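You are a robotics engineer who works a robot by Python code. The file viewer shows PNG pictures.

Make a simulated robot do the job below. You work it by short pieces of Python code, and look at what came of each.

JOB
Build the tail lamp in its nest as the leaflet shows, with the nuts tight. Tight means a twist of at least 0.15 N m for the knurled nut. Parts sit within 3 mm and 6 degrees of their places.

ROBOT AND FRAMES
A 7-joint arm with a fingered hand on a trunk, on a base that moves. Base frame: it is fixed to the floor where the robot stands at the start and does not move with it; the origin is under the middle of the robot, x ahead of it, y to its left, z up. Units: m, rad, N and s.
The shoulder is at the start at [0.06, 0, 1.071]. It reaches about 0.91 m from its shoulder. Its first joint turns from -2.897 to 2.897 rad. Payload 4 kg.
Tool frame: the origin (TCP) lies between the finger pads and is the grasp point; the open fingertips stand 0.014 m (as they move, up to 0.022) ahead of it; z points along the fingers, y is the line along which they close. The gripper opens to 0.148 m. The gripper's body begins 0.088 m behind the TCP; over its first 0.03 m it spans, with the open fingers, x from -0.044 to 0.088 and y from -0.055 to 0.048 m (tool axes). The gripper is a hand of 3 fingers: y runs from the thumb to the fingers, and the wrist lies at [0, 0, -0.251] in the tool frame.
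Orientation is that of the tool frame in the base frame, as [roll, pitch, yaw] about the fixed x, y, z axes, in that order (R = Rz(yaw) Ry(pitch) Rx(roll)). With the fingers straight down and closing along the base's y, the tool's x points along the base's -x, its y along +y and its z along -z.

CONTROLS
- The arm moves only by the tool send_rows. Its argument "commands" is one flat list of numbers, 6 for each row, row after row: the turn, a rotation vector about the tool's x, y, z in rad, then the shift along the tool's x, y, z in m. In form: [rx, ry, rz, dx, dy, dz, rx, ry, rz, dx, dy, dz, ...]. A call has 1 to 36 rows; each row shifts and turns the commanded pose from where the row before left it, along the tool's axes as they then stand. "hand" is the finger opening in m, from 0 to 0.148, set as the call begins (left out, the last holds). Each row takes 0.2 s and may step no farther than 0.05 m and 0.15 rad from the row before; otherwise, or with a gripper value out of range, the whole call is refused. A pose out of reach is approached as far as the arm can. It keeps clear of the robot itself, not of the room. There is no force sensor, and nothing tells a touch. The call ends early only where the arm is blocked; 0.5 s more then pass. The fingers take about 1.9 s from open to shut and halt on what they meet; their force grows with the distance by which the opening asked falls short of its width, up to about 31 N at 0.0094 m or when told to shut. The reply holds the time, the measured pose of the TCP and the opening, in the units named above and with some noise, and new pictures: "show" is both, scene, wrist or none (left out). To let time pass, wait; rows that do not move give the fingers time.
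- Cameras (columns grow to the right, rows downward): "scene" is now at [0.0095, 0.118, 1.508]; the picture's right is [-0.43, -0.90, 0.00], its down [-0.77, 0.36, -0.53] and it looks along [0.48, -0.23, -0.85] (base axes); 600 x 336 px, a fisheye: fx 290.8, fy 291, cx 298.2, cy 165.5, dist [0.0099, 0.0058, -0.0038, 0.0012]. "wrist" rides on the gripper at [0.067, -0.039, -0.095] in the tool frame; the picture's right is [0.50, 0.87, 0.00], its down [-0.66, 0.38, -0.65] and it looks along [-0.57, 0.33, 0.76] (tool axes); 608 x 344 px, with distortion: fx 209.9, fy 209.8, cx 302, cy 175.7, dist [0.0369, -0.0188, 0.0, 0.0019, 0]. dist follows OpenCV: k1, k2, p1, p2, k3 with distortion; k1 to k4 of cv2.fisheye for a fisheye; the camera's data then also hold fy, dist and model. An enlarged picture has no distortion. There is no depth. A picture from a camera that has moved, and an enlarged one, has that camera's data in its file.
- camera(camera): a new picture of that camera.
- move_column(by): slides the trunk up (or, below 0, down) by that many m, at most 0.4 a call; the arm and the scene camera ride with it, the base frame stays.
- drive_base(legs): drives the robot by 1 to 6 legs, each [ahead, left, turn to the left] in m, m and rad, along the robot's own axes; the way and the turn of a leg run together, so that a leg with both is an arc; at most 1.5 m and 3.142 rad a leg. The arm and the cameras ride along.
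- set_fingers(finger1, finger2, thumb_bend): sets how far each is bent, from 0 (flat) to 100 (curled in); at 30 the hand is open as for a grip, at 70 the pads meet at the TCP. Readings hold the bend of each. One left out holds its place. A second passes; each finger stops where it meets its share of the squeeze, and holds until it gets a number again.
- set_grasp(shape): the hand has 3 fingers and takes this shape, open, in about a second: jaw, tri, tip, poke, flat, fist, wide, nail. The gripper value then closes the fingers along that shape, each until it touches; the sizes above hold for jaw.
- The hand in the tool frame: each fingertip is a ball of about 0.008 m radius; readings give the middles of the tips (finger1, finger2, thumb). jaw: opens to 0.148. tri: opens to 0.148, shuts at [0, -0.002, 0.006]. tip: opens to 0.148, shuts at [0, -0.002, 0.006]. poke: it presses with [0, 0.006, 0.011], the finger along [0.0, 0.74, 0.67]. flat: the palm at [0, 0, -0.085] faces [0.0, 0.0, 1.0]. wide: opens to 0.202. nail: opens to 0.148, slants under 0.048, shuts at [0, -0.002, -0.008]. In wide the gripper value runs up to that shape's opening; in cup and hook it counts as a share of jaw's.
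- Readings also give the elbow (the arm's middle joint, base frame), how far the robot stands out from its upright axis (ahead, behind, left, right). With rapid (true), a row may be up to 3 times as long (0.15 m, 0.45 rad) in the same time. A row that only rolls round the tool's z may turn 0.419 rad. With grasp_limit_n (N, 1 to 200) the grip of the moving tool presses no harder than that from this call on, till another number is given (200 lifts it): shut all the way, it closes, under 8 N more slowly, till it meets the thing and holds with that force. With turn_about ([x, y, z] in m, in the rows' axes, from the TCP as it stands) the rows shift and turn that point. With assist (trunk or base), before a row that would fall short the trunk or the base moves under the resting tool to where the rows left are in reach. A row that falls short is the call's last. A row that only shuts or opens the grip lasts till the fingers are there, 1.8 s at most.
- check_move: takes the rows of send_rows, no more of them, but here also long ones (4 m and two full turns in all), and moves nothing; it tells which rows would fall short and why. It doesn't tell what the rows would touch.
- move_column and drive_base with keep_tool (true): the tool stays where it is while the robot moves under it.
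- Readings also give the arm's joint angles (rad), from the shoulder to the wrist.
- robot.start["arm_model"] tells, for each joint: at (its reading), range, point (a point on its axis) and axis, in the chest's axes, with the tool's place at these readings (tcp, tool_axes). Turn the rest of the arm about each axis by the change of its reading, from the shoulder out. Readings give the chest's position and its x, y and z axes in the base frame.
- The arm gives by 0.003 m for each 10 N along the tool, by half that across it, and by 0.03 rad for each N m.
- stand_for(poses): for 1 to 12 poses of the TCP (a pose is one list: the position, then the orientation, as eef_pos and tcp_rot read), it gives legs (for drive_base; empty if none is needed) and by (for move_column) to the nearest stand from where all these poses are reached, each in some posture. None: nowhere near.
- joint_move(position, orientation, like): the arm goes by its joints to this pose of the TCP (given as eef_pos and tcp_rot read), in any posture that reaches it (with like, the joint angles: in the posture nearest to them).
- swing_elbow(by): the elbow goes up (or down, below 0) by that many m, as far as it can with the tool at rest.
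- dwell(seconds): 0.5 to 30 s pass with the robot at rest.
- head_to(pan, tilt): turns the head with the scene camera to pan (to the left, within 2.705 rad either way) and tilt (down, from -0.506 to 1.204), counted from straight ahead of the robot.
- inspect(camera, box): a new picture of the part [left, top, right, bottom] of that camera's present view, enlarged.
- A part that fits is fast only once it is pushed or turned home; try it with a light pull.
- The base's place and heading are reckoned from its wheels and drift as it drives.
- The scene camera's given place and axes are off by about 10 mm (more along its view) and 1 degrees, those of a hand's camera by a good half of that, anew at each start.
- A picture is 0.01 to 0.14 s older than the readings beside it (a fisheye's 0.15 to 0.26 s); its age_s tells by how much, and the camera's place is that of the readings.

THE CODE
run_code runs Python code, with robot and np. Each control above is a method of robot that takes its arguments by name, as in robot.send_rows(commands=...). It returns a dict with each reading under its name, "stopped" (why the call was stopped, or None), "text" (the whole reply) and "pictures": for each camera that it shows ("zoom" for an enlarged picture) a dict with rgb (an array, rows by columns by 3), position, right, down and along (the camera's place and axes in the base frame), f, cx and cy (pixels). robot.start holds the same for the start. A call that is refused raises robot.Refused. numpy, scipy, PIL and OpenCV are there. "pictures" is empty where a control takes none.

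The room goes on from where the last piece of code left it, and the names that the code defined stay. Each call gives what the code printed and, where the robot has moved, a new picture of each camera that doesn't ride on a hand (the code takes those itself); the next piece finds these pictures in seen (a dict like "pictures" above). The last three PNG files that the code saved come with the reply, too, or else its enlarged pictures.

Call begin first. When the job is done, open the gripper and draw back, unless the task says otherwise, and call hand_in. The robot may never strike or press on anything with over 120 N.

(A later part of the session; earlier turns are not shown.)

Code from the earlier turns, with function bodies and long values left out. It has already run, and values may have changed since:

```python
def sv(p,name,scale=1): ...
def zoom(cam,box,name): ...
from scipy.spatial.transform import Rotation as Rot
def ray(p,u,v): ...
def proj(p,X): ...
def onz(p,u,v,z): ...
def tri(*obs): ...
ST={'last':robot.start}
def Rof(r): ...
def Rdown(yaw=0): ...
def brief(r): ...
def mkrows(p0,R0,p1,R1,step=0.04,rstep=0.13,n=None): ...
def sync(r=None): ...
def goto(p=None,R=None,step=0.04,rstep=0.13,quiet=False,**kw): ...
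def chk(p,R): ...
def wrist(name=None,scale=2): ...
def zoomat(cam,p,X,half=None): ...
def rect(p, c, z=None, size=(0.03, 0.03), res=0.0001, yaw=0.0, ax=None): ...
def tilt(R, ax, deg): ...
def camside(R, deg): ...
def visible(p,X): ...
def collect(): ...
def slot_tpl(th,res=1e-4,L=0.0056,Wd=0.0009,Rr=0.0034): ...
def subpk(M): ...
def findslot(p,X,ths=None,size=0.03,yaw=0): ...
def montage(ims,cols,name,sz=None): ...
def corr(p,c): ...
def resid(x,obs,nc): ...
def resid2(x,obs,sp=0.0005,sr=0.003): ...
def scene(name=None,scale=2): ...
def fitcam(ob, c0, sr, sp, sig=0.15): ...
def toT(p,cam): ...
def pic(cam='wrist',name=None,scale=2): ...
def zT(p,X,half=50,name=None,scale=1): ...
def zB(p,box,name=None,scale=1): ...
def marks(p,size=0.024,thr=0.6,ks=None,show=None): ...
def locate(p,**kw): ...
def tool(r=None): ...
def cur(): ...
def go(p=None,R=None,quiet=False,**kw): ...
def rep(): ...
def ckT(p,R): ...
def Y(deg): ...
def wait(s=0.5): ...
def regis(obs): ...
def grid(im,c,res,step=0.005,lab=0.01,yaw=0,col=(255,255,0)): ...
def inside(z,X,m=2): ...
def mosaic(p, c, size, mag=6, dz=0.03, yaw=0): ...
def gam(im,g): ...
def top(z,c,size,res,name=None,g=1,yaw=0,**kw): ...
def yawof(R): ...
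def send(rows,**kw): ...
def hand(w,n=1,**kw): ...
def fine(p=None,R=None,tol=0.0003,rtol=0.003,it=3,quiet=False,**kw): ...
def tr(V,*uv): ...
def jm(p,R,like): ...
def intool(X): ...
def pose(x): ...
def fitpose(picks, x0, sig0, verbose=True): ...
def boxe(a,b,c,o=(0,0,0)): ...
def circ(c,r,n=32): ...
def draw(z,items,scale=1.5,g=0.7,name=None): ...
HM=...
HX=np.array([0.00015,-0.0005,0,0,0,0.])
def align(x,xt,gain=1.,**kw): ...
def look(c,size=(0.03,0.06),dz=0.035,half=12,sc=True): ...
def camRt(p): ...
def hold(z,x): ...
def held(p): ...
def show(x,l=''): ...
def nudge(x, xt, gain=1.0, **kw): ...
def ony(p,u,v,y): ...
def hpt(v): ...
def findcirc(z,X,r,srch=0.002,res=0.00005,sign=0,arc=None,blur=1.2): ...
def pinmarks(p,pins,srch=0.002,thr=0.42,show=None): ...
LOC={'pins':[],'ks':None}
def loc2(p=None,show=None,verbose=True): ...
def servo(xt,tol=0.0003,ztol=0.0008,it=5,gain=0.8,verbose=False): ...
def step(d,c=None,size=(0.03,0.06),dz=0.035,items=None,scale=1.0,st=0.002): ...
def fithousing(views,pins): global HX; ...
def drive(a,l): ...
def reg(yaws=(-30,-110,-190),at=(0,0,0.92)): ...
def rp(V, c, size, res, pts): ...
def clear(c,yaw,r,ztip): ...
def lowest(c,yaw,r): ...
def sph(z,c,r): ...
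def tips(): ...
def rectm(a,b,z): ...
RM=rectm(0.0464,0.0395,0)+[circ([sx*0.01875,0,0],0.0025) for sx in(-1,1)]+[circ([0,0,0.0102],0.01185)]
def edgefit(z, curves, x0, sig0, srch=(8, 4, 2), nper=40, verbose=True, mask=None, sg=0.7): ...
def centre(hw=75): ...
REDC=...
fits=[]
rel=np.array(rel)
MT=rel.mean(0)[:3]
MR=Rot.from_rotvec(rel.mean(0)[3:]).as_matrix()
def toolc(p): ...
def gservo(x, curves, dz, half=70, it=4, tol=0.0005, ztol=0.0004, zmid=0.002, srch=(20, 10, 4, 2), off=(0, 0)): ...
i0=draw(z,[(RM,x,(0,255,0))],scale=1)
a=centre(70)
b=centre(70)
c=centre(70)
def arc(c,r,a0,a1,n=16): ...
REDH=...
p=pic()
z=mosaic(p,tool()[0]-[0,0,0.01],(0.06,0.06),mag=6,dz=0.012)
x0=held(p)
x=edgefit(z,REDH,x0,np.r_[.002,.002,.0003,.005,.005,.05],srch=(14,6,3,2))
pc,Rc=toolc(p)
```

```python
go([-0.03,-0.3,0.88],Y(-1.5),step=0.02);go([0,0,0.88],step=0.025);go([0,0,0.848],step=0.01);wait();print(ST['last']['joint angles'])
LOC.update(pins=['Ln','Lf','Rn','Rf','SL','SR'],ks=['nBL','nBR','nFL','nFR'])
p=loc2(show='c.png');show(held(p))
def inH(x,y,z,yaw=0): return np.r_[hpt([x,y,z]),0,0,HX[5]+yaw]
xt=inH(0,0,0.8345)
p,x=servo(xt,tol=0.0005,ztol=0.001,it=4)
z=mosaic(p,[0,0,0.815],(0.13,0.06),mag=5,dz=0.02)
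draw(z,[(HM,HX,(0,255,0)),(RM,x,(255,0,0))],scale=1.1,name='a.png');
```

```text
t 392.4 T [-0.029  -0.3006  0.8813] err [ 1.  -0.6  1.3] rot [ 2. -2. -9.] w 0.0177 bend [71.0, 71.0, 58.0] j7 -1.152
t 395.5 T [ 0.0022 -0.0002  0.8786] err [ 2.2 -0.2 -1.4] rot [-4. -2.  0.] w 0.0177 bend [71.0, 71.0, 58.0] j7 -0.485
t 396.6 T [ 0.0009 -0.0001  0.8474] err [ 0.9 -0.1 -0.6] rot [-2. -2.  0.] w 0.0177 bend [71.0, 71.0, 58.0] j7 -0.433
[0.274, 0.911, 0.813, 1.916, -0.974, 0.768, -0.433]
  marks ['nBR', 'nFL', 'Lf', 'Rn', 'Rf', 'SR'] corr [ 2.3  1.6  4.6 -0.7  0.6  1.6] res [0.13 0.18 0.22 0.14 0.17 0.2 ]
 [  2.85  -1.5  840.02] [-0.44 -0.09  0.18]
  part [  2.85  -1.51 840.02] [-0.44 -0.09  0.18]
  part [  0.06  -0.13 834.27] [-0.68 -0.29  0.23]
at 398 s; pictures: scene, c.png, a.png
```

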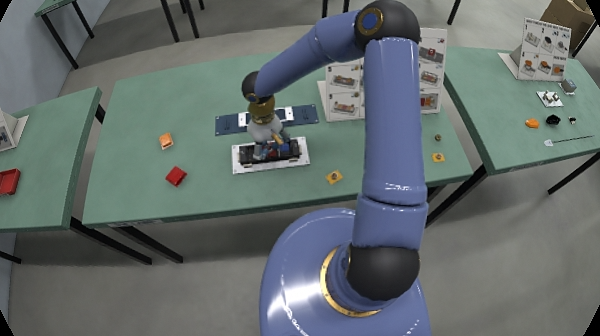

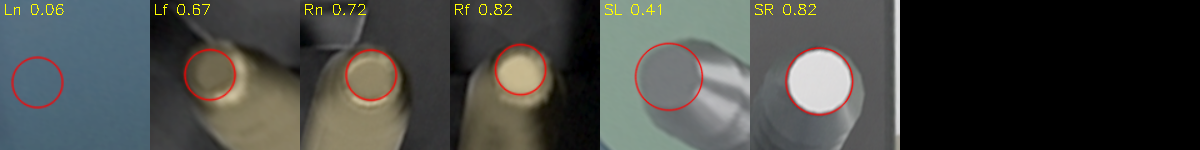

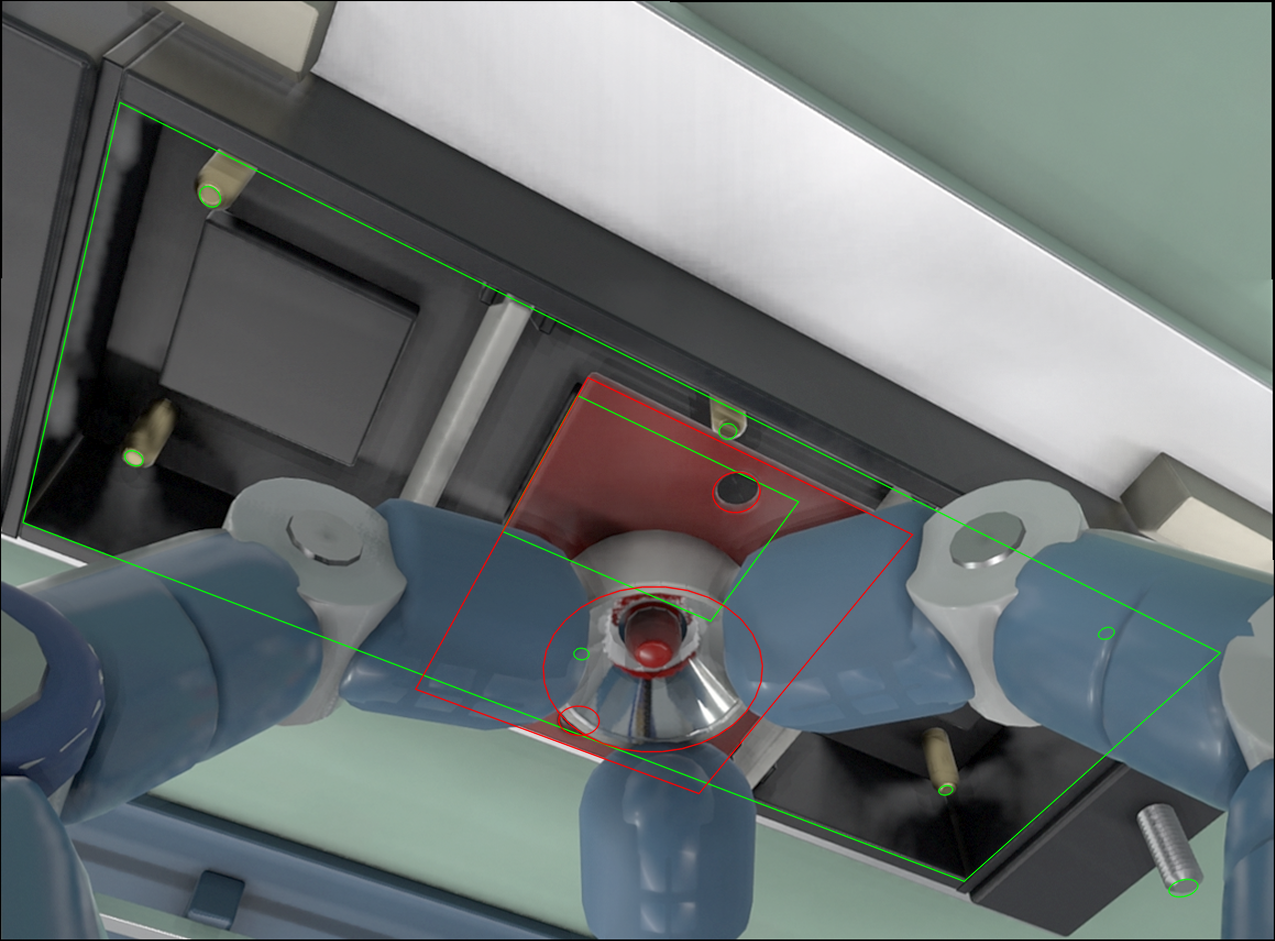

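```python
LOC.update(pins=['Lf','Rn','Rf','SR'],ks=['nBR','nFL'])
go(cur()[0]+[0,0,-0.006],step=0.002);wait()
xt=inH(0,0,0.8247)
p,x=servo(xt,tol=0.0004,ztol=0.0007,it=5)
z=mosaic(p,[0,0,0.815],(0.06,0.06),mag=6,dz=0.02)
draw(z,[(HM,HX,(0,255,0)),(RM,x,(255,0,0))],scale=1.4,name='a.png');
```

```text
t 399.2 T [-0.001  -0.0006  0.8359] err [ 1.5 -1.9 -0.5] rot [-2. -4.  0.] w 0.0177 bend [71.0, 71.0, 58.0] j7 -0.412
  part [  0.77  -1.24 827.5 ] [-0.61 -0.26  0.12]
  part [  0.76  -0.16 825.37] [-0.78 -0.38  0.14]
  part [ -1.74   0.65 826.14] [-0.02  0.07  0.25]
  part [  0.88  -1.25 823.96] [-0.19  0.04  0.08]
  part [  0.87   0.41 824.36] [-0.21  0.03  0.18]
  part [ -0.1   -0.38 825.03] [-0.2   0.06  0.17]
at 406 s; pictures: scene, a.png
```

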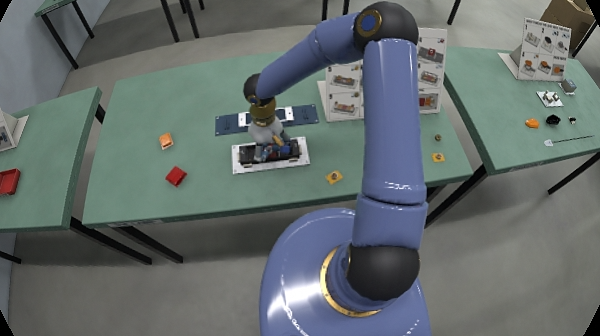

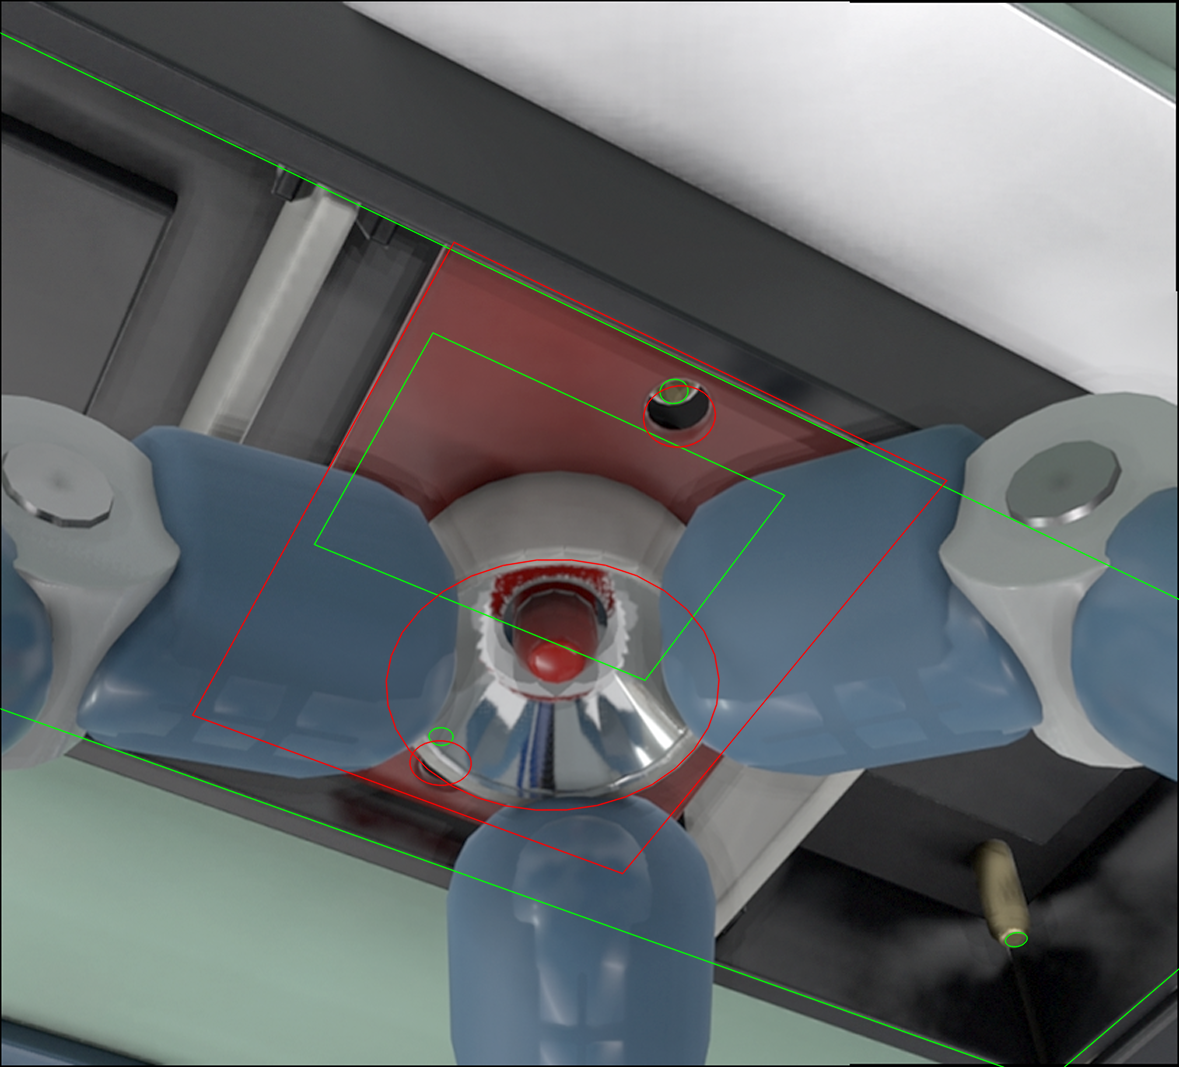

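```python
REDH2=[RM[1],[[-.018,-.01975,0],[-.008,-.01975,0]],arc([0,0,.0102],.01185,-30,15),arc([0,0,.0102],.01185,45,85),[[.0232,-.006,0],[.0232,.003,0]],[[.014,.01975,0],[.008,.01975,0]],arc([0,0,0],.01145,170,250)]
x=edgefit(z,REDH2,x,np.r_[.002,.002,.001,.01,.01,.03],srch=(8,4,2));hold(z,x)
pc,Rc=toolc(p);print('in tool',Rc.T@(x[:3]-pc)*1000,ST['last']['fingertips'],'target',xt)
draw(z,[(HM,HX,(0,255,0)),(RM+REDH2,x,(255,0,0))],scale=1.4,name='a.png');
```

```text
edge fit [ -0.99  -0.62 825.81] [-0.09 -1.71  0.56] n 100 med 0.24 in 0.93
in tool [-0.0089 -0.6395  7.7953] [[0.0142, 0.0084, -0.0082], [-0.0131, 0.0092, -0.0084], [-0.0005, -0.0182, -0.0079]] target [ 0.0003 -0.0003  0.8247  0.      0.      0.0057]
at 406 s; pictures: a.png
```

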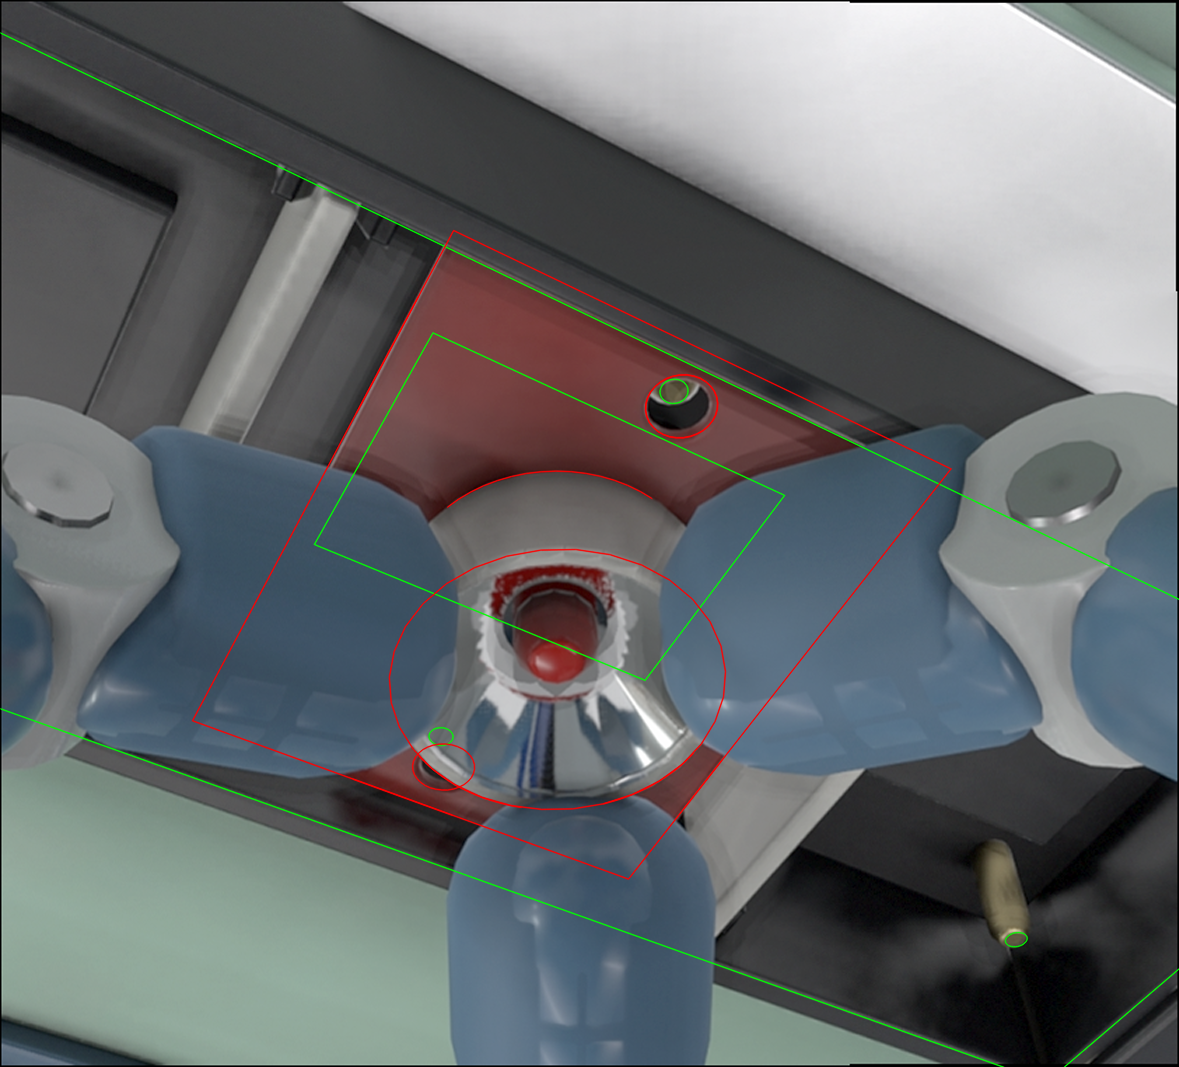

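```python
go(cur()[0]+[0.0007,0.0002,-0.002],step=0.001);wait(0.6)
p=loc2();x=held(p);show(x);z=mosaic(p,[0,0,0.815],(0.06,0.06),mag=6,dz=0.02)
draw(z,[(HM,HX,(0,255,0)),(RM,x,(255,0,0))],scale=1.4,name='a.png');
```

```text
t 406.6 T [-0.0012  0.0011  0.8298] err [ 0.6 -0.7 -0.9] rot [-0.  0. -0.] w 0.0178 bend [71.0, 71.0, 58.0] j7 -0.422
  marks ['nBR', 'Lf', 'Rn', 'Rf', 'SR'] corr [ 0.7  2.2 -6.2 -1.5 -0.6 -0.4] res [0.11 0.02 0.08 0.04 0.04]
 [ -1.21  -0.85 823.92] [-0.07 -1.62  0.87]
at 407 s; pictures: scene, a.png
```

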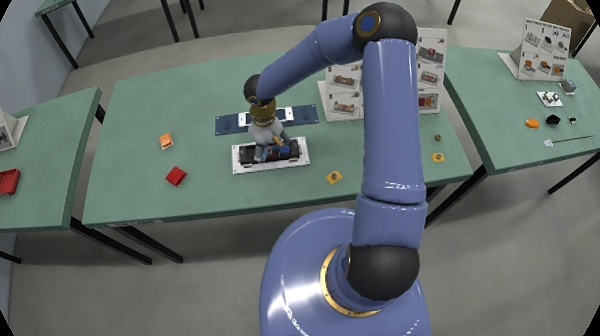

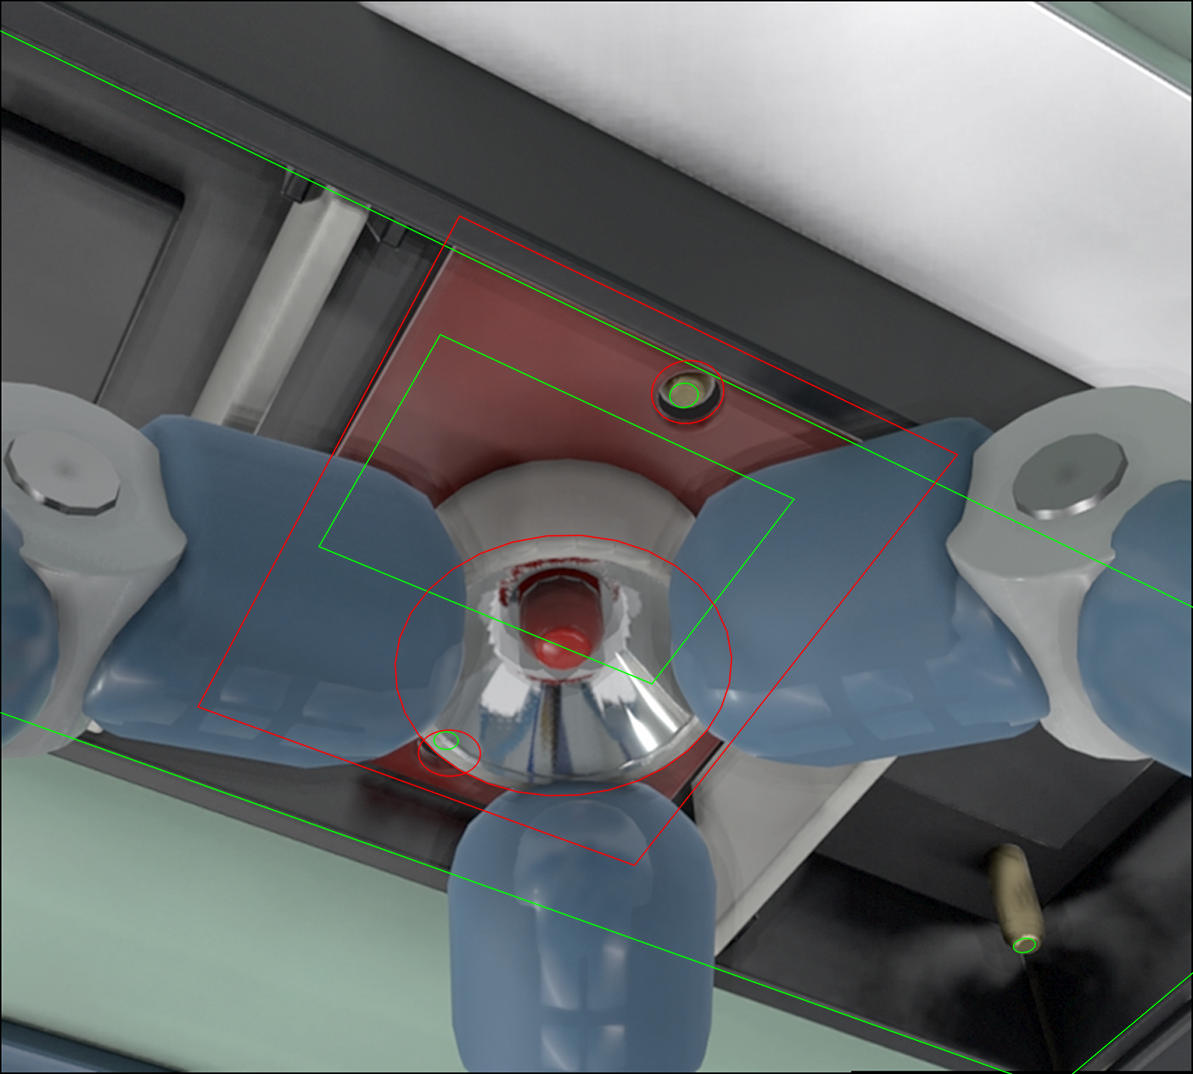

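```python
go(cur()[0]+[0.0008,0.0003,-0.002],step=0.001);wait(0.6);print(ST['last']['fingertips'])
p=loc2();x=held(p);show(x);z=mosaic(p,[0,0,0.815],(0.06,0.06),mag=6,dz=0.02)
draw(z,[(HM,HX,(0,255,0)),(RM,x,(255,0,0))],scale=1.4,name='a.png');
s=pic('scene');zT(s,[0,0,0.825],12,'b.png',1.5);
```

```text
t 407.9 T [-0.0002 -0.0005  0.8283] err [ 0.7 -2.5 -0.4] rot [-0.  0. -0.] w 0.0172 bend [71.0, 71.0, 58.0] j7 -0.422
[[0.013, 0.0092, -0.0078], [-0.0091, 0.0054, -0.0112], [-0.0006, -0.0159, -0.0087]]
  marks ['nBR', 'Lf', 'Rn', 'Rf', 'SR'] corr [ 0.1  3.2 -5.5 -1.3  1.3  0.6] res [0.2  0.02 0.06 0.3  0.09]
 [ -0.44  -0.36 822.11] [ 0.03 -1.65  0.88]
at 409 s; pictures: scene, a.png, b.png
```

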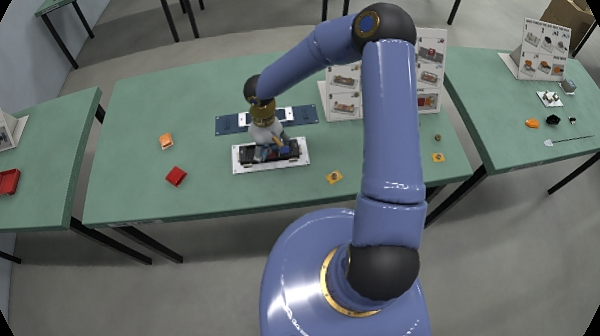

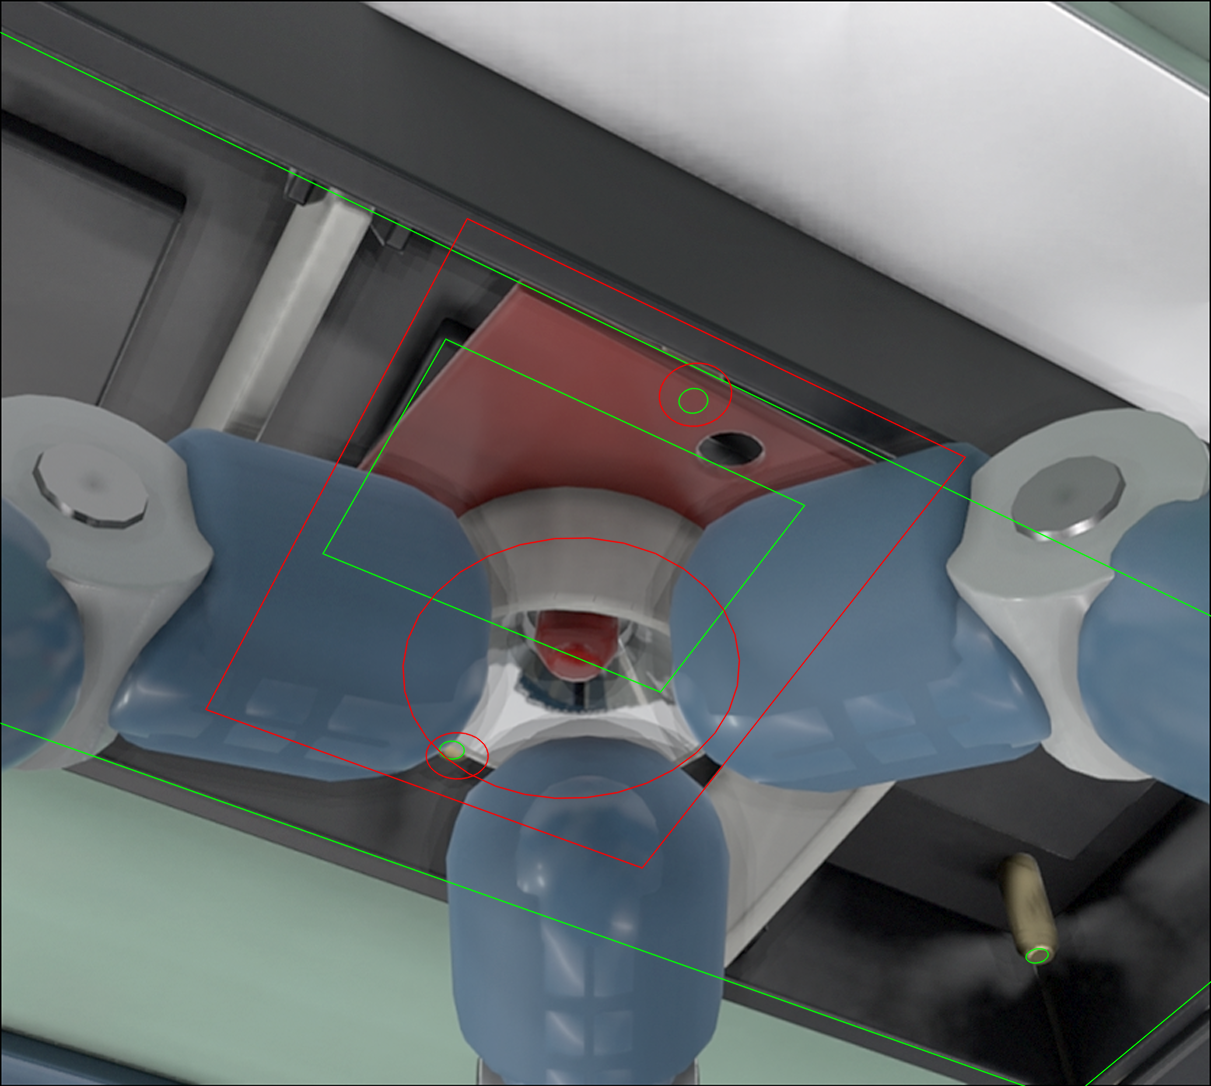

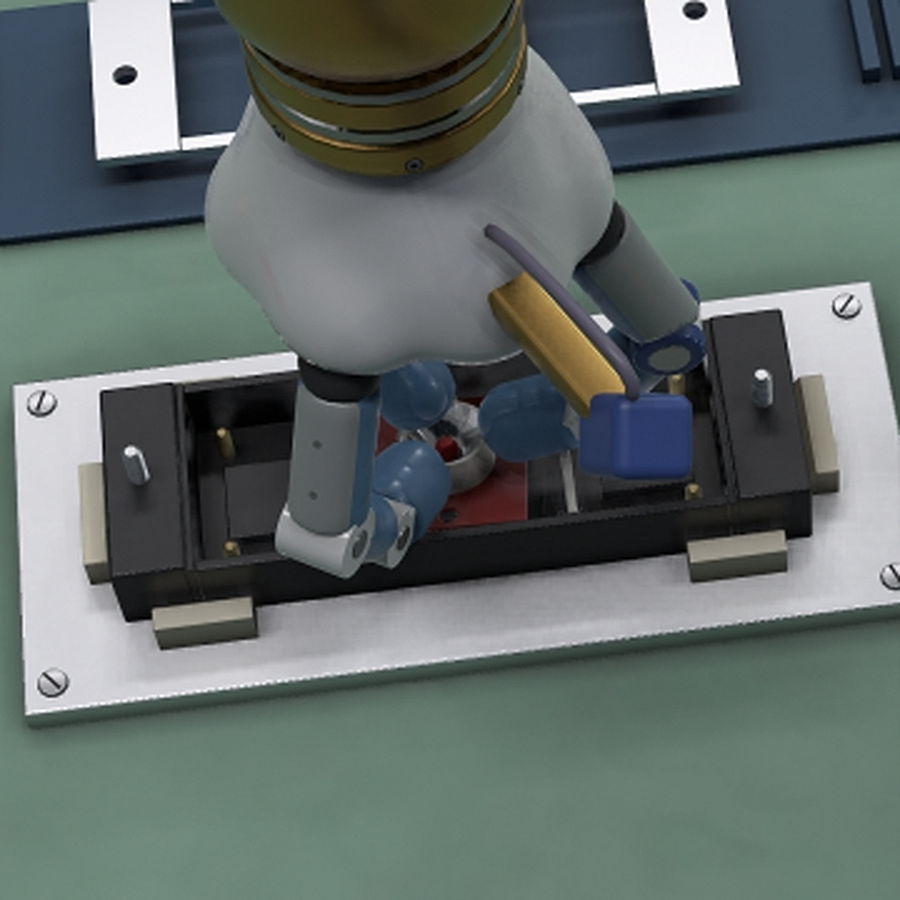

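```python
k=1.4
s=locate(pic('scene'),size=0.03,thr=0.68);zs=zT(s,[0,0,0.825],12)
x1=fitpose([(z,[-.01875,0,0],np.array([730,449])/k,1.5),(z,[0,0,.0075],np.array([577,660])/k,5),(z,[-.01026,-.0059,.0102],np.array([572,600])/k,6),(z,[-.0232,-.01975,0],np.array([530,272])/k,8),(zs,[-.01875,0,0],np.array([449,515])/1.5,2),(zs,[0,0,.0075],np.array([447,443])/1.5,3)],np.r_[0,0,0.82,0,0.3,0],np.r_[.005,.005,.005,.3,.3,.3])
C1=[RM[1],[[-.02,-.01975,0],[-.006,-.01975,0]],arc([0,0,.0102],.0118,180,240),arc([0,0,0],.01145,170,250)]
x1=edgefit(z,C1,x1,np.r_[.002,.002,.002,.1,.1,.1],srch=(8,4,2))
draw(z,[(HM,HX,(0,255,0)),(RM+C1,x1,(255,0,0))],scale=1.4,name='a.png');draw(zs,[(HM,HX,(0,255,0)),(RM,x1,(255,0,0))],scale=1.5,name='b.png')
R_,t_=pose(x1);print([(R_@np.array([sx*.01875,0,0])+t_)*1000 for sx in(-1,1)])
zB(p,[255,165,325,205],'c.png',2);
```

```text
scene marks ['nBL', 'nBR', 'nFL', 'nFR', 'sFL', 'sBL', 'sFR', 'sBR'] corr [-0.   1.1  1.6 -2.1 -0.6 -0.2] res 0.21
pos [ -0.86   0.54 820.77] rot deg [-2.64 15.98 -4.38] sd [0.83 0.81 1.27] [2.91 2.46 1.67] res [ 0.3 -0.1 -0.9 -0.   0.6 -0.8 -1.   0.4 -0.2 -0.6 -0.4 -0.4]
edge fit [ -0.24   0.85 820.46] [-3.42 16.14 -3.22] n 74 med 0.3 in 0.91
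[array([-18.2244,   2.0451, 825.6369]), array([ 17.7395,  -0.3452, 815.2861])]
at 409 s; pictures: a.png, b.png, c.png
```

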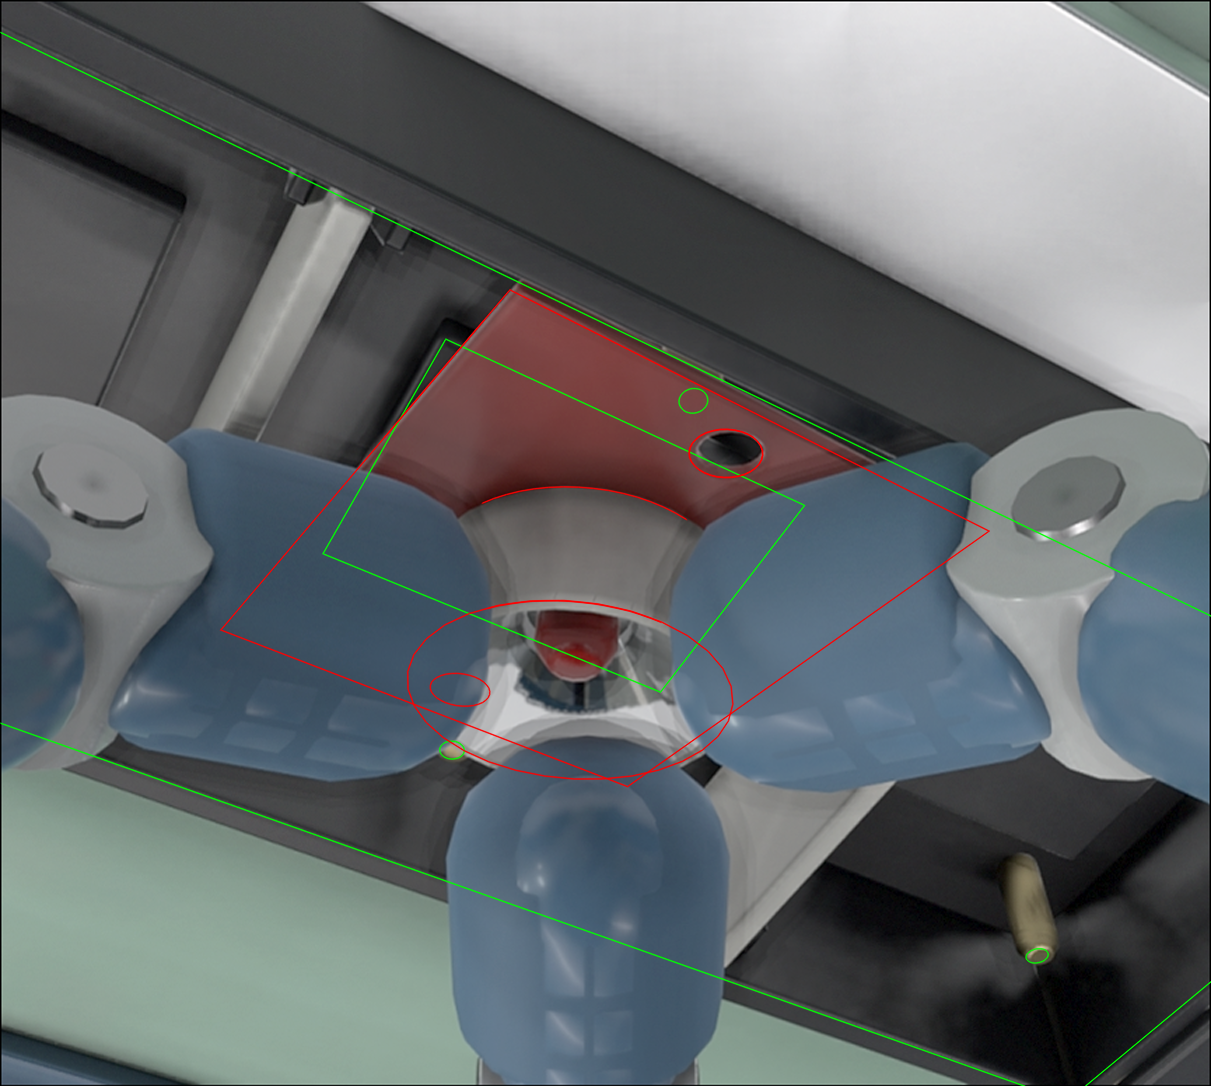

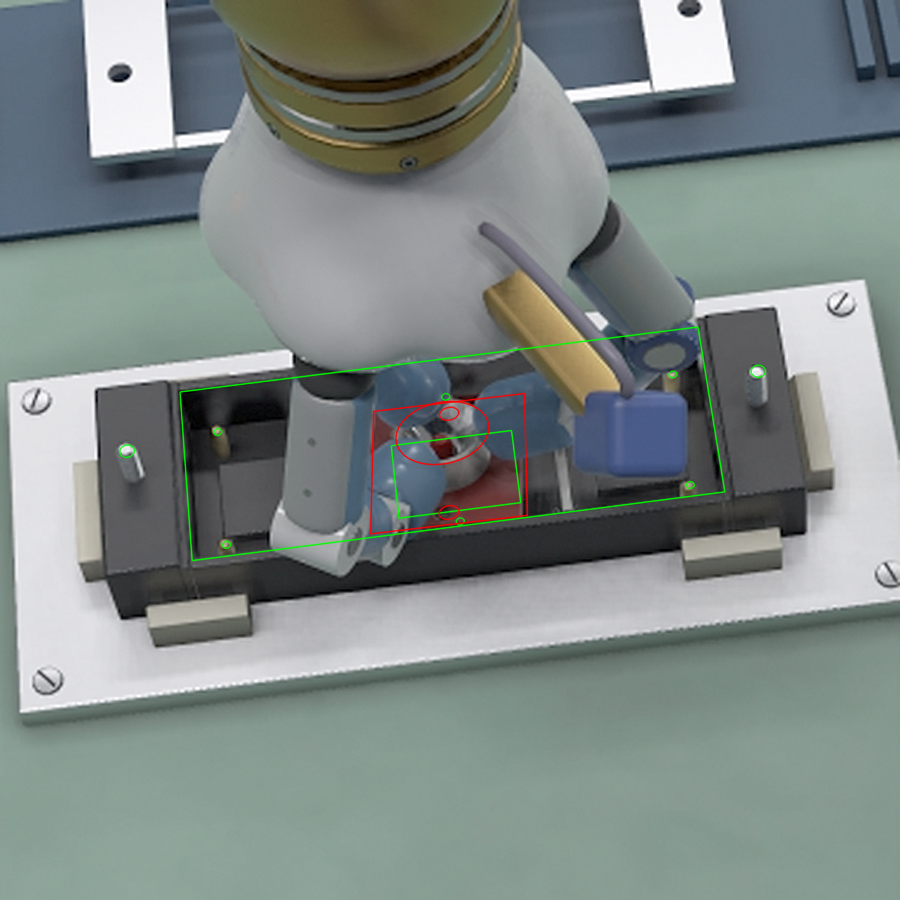

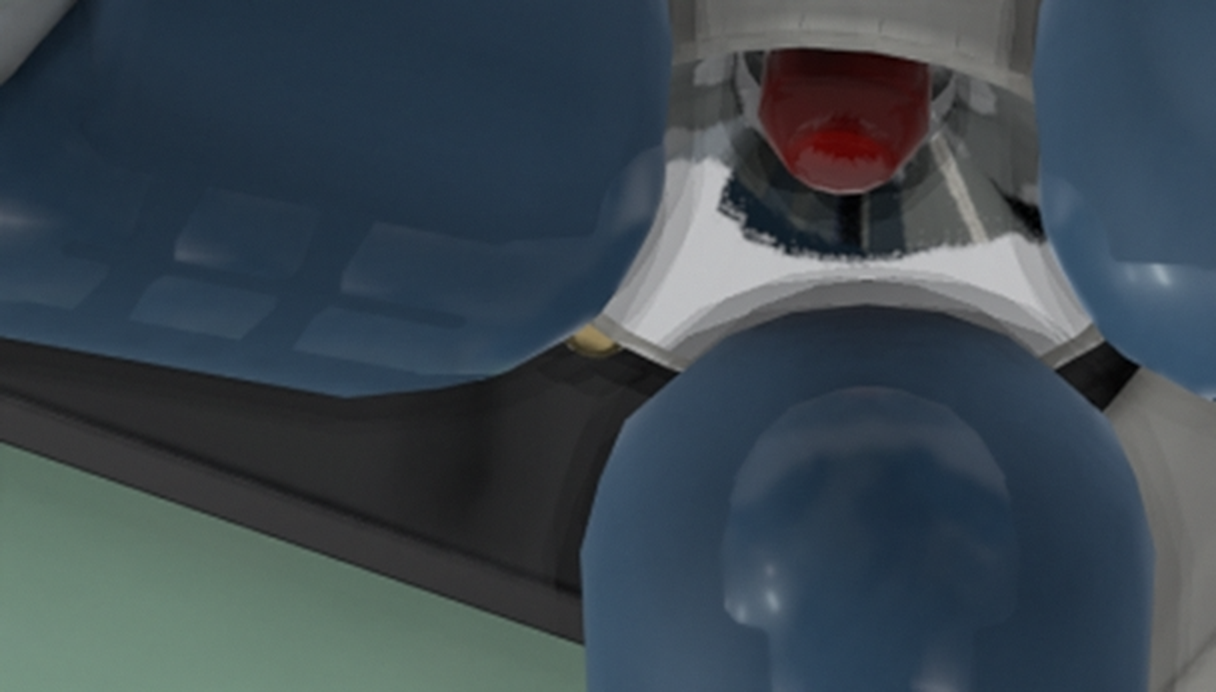

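```python
hold(z,x1)
def chk1():
    global x1,p,z
    p=loc2(verbose=False);z=mosaic(p,[0,0,0.815],(0.06,0.06),mag=6,dz=0.02)
    x1=edgefit(z,C1,held(p),np.r_[.001,.001,.001,.05,.05,.05],srch=(14,8,4,2));hold(z,x1)
    R_,t_=pose(x1);print([((R_@np.array([sx*.01875,0,0])+t_-hpt([sx*.01885,0,0.8212]))*1000).round(1) for sx in(-1,1)],ST['last']['fingertips'])
    return draw(z,[(HM,HX,(0,255,0)),(RM,x1,(255,0,0))],scale=1.2,name='a.png')
go(cur()[0]+[0.0003,-0.0013,0.0003],step=0.0007);wait(0.6);chk1();
```

```text
t 409.3 T [-0.0009 -0.0003  0.8294] err [-0.2 -1.1  0.4] rot [-0.  0. -0.] w 0.0153 bend [72.0, 74.0, 59.0] j7 -0.422
edge fit [ -1.46  -0.12 822.27] [-1.89 21.84 -2.61] n 79 med 0.24 in 0.94
[array([-0.3,  1.2,  8.1]), array([-3.3, -0.9, -5.9])] [[0.0122, 0.0089, -0.0082], [-0.0091, 0.0054, -0.0112], [-0.0001, -0.0154, -0.0082]]
at 410 s; pictures: scene, a.png
```

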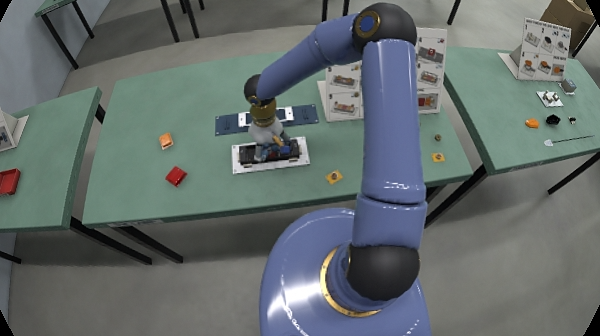

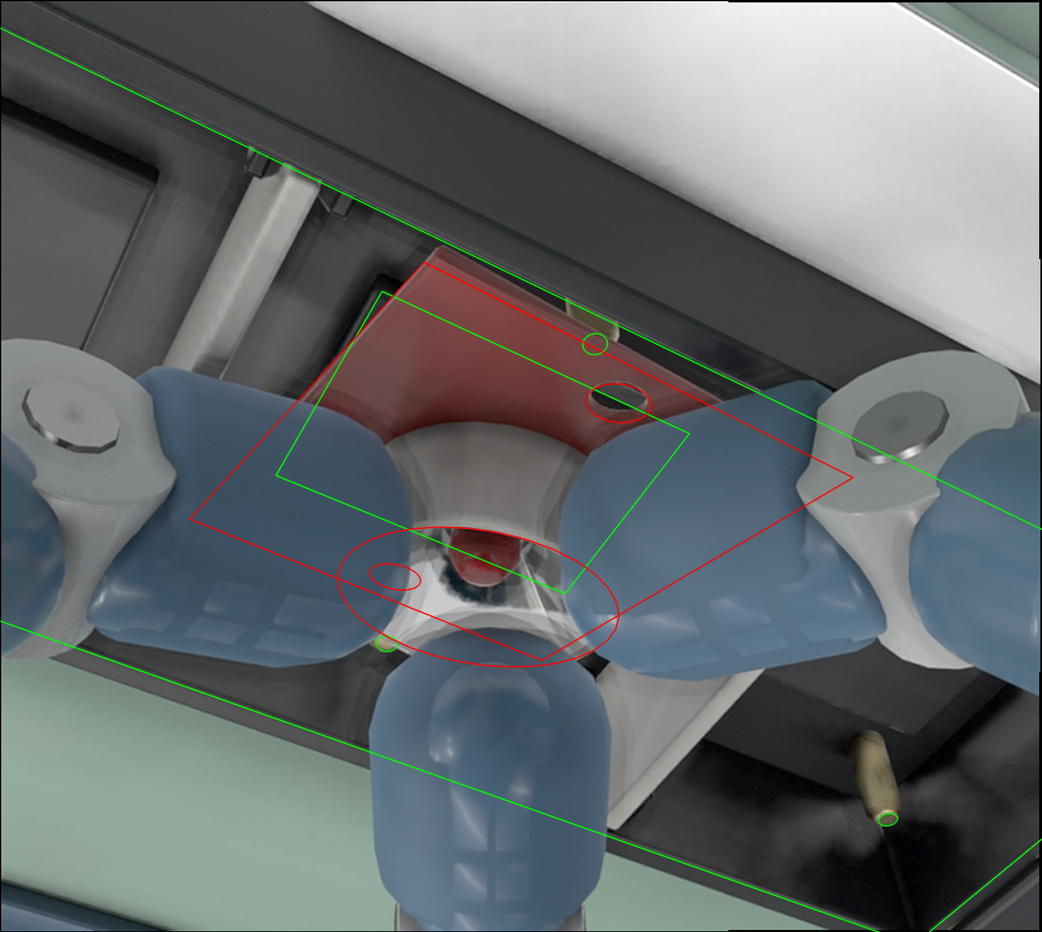

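```python
hand(0.036);wait();go(cur()[0]+[0,0,0.02],step=0.005);wait()
LOC.update(pins=['Ln','Lf','Rn','Rf','SR','SL'],ks=['nBL','nBR','nFL','nFR'])
p=loc2();z=mosaic(p,[0,0,0.812],(0.06,0.06),mag=6,dz=0.02)
draw(z,[(HM,HX,(0,255,0)),(RM,inH(0,0,0.8154),(255,0,0))],scale=1.6,name='a.png');
```

```text
t 413.2 T [ 0.0004 -0.0027  0.849 ] err [ 1.  -3.4  0. ] rot [-0.  0. -0.] w 0.0357 bend [65.0, 64.0, 54.0] j7 -0.452
  marks ['nBR', 'nFL', 'Lf', 'Rn', 'Rf', 'SR'] corr [ 1.4  5.  -0.9 -2.3  1.   0.9] res [0.34 0.89 0.34 0.22 0.12 0.2 ]
at 414 s; pictures: scene, a.png
```

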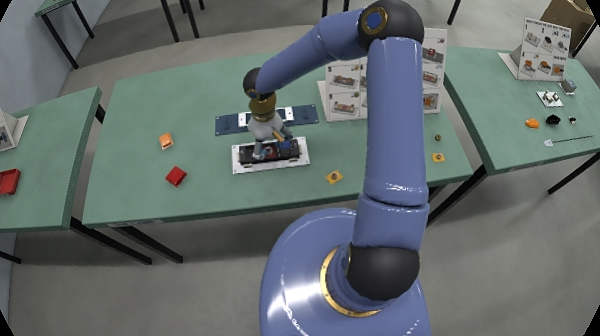

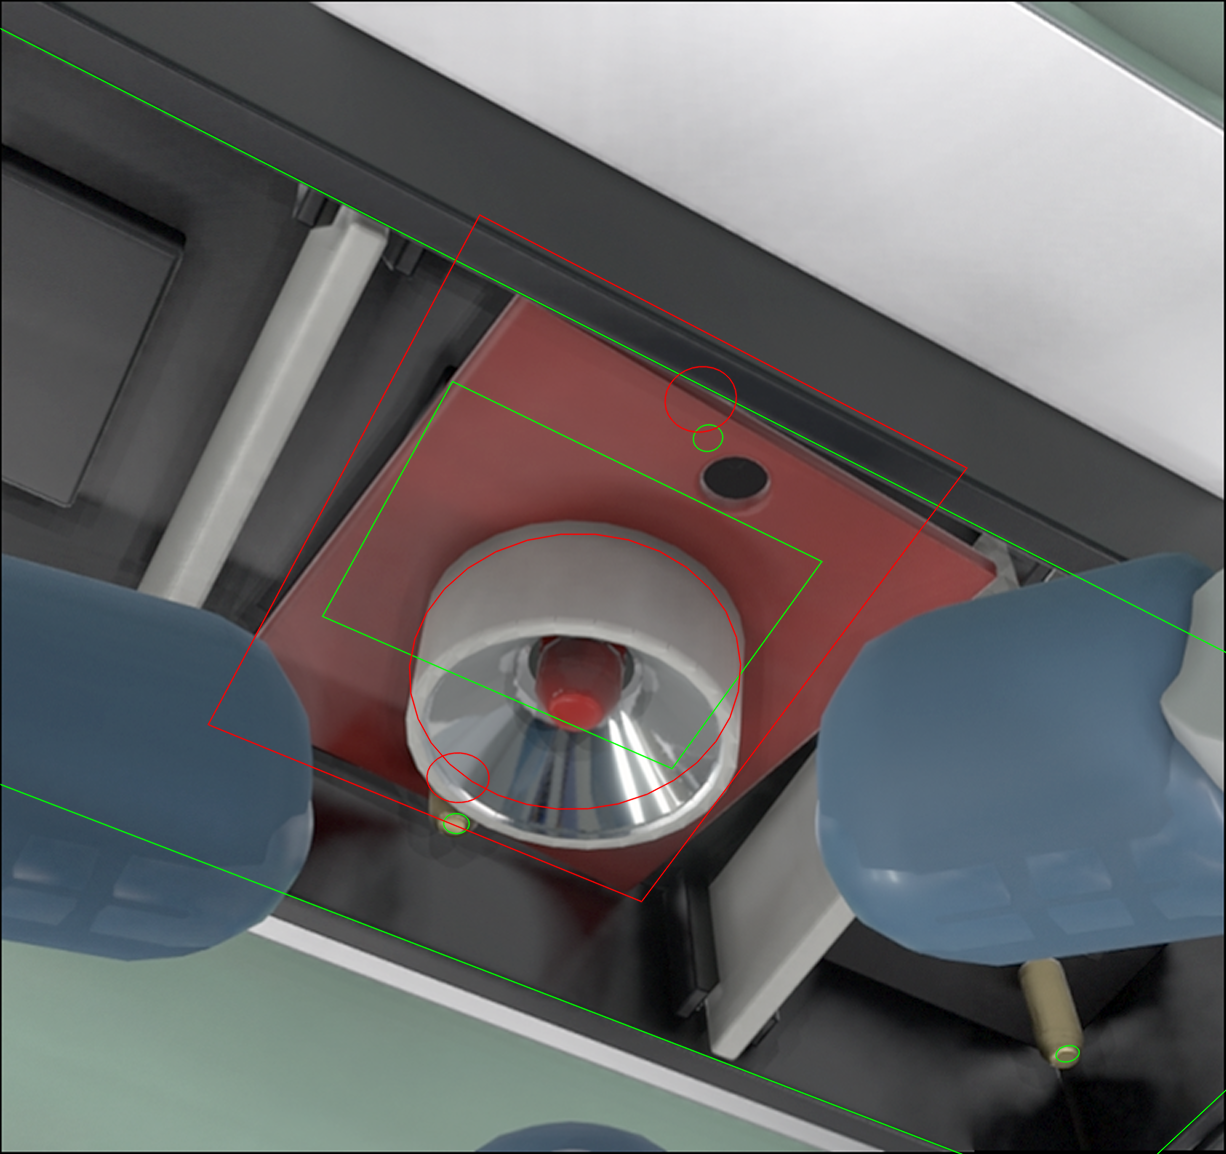

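```python
zA=z
robot.set_grasp(shape='jaw')
LOC.update(pins=['Ln','Lf','Rn','Rf','SR','SL'],ks=['nBL','nBR','nFL','nFR'])
go([0,0,0.875],Y(-110));wait();pB=locate(pic(),thr=0.68);zB_=mosaic(pB,[0,0,0.812],(0.06,0.06),mag=6,dz=0.02)
go([0,0,0.88],Y(-200));wait();pC=locate(pic(),thr=0.68);zC=mosaic(pC,[0,0,0.812],(0.06,0.06),mag=6,dz=0.02)
fithousing([pB,pC],['Ln','Lf','Rn','Rf','SR','SL'])
draw(zB_,[(HM,HX,(0,255,0))],scale=1.6,name='a.png');draw(zC,[(HM,HX,(0,255,0))],scale=1.6,name='b.png');
```

```text
t 418.2 T [ 0.0026 -0.0009  0.8743] err [ 2.6 -0.9 -0.7] rot [ 4.  0. -8.] w 0.1469 bend [30.0, 30.0, 30.0] j7 1.098
wrist marks ['nBR', 'nFR', 'sFR', 'sBR'] corr [-0.3 -0.1  2.4  0.2  0.2  0.8] res 0.1
t 421.7 T [ 0.0018 -0.0017  0.8796] err [ 1.8 -1.7 -0.4] rot [ 1. -1. -8.] w 0.1469 bend [30.0, 30.0, 30.0] j7 2.335
wrist marks ['nBL', 'nFL', 'nFR', 'sFR'] corr [-0.4 -0.7  1.6 -0.  -0.7  0.1] res 0.23
housing (6 marks) [ 0.42 -0.19  0.33] [-0.   -0.    0.17]
at 422 s; pictures: scene, a.png, b.png
```

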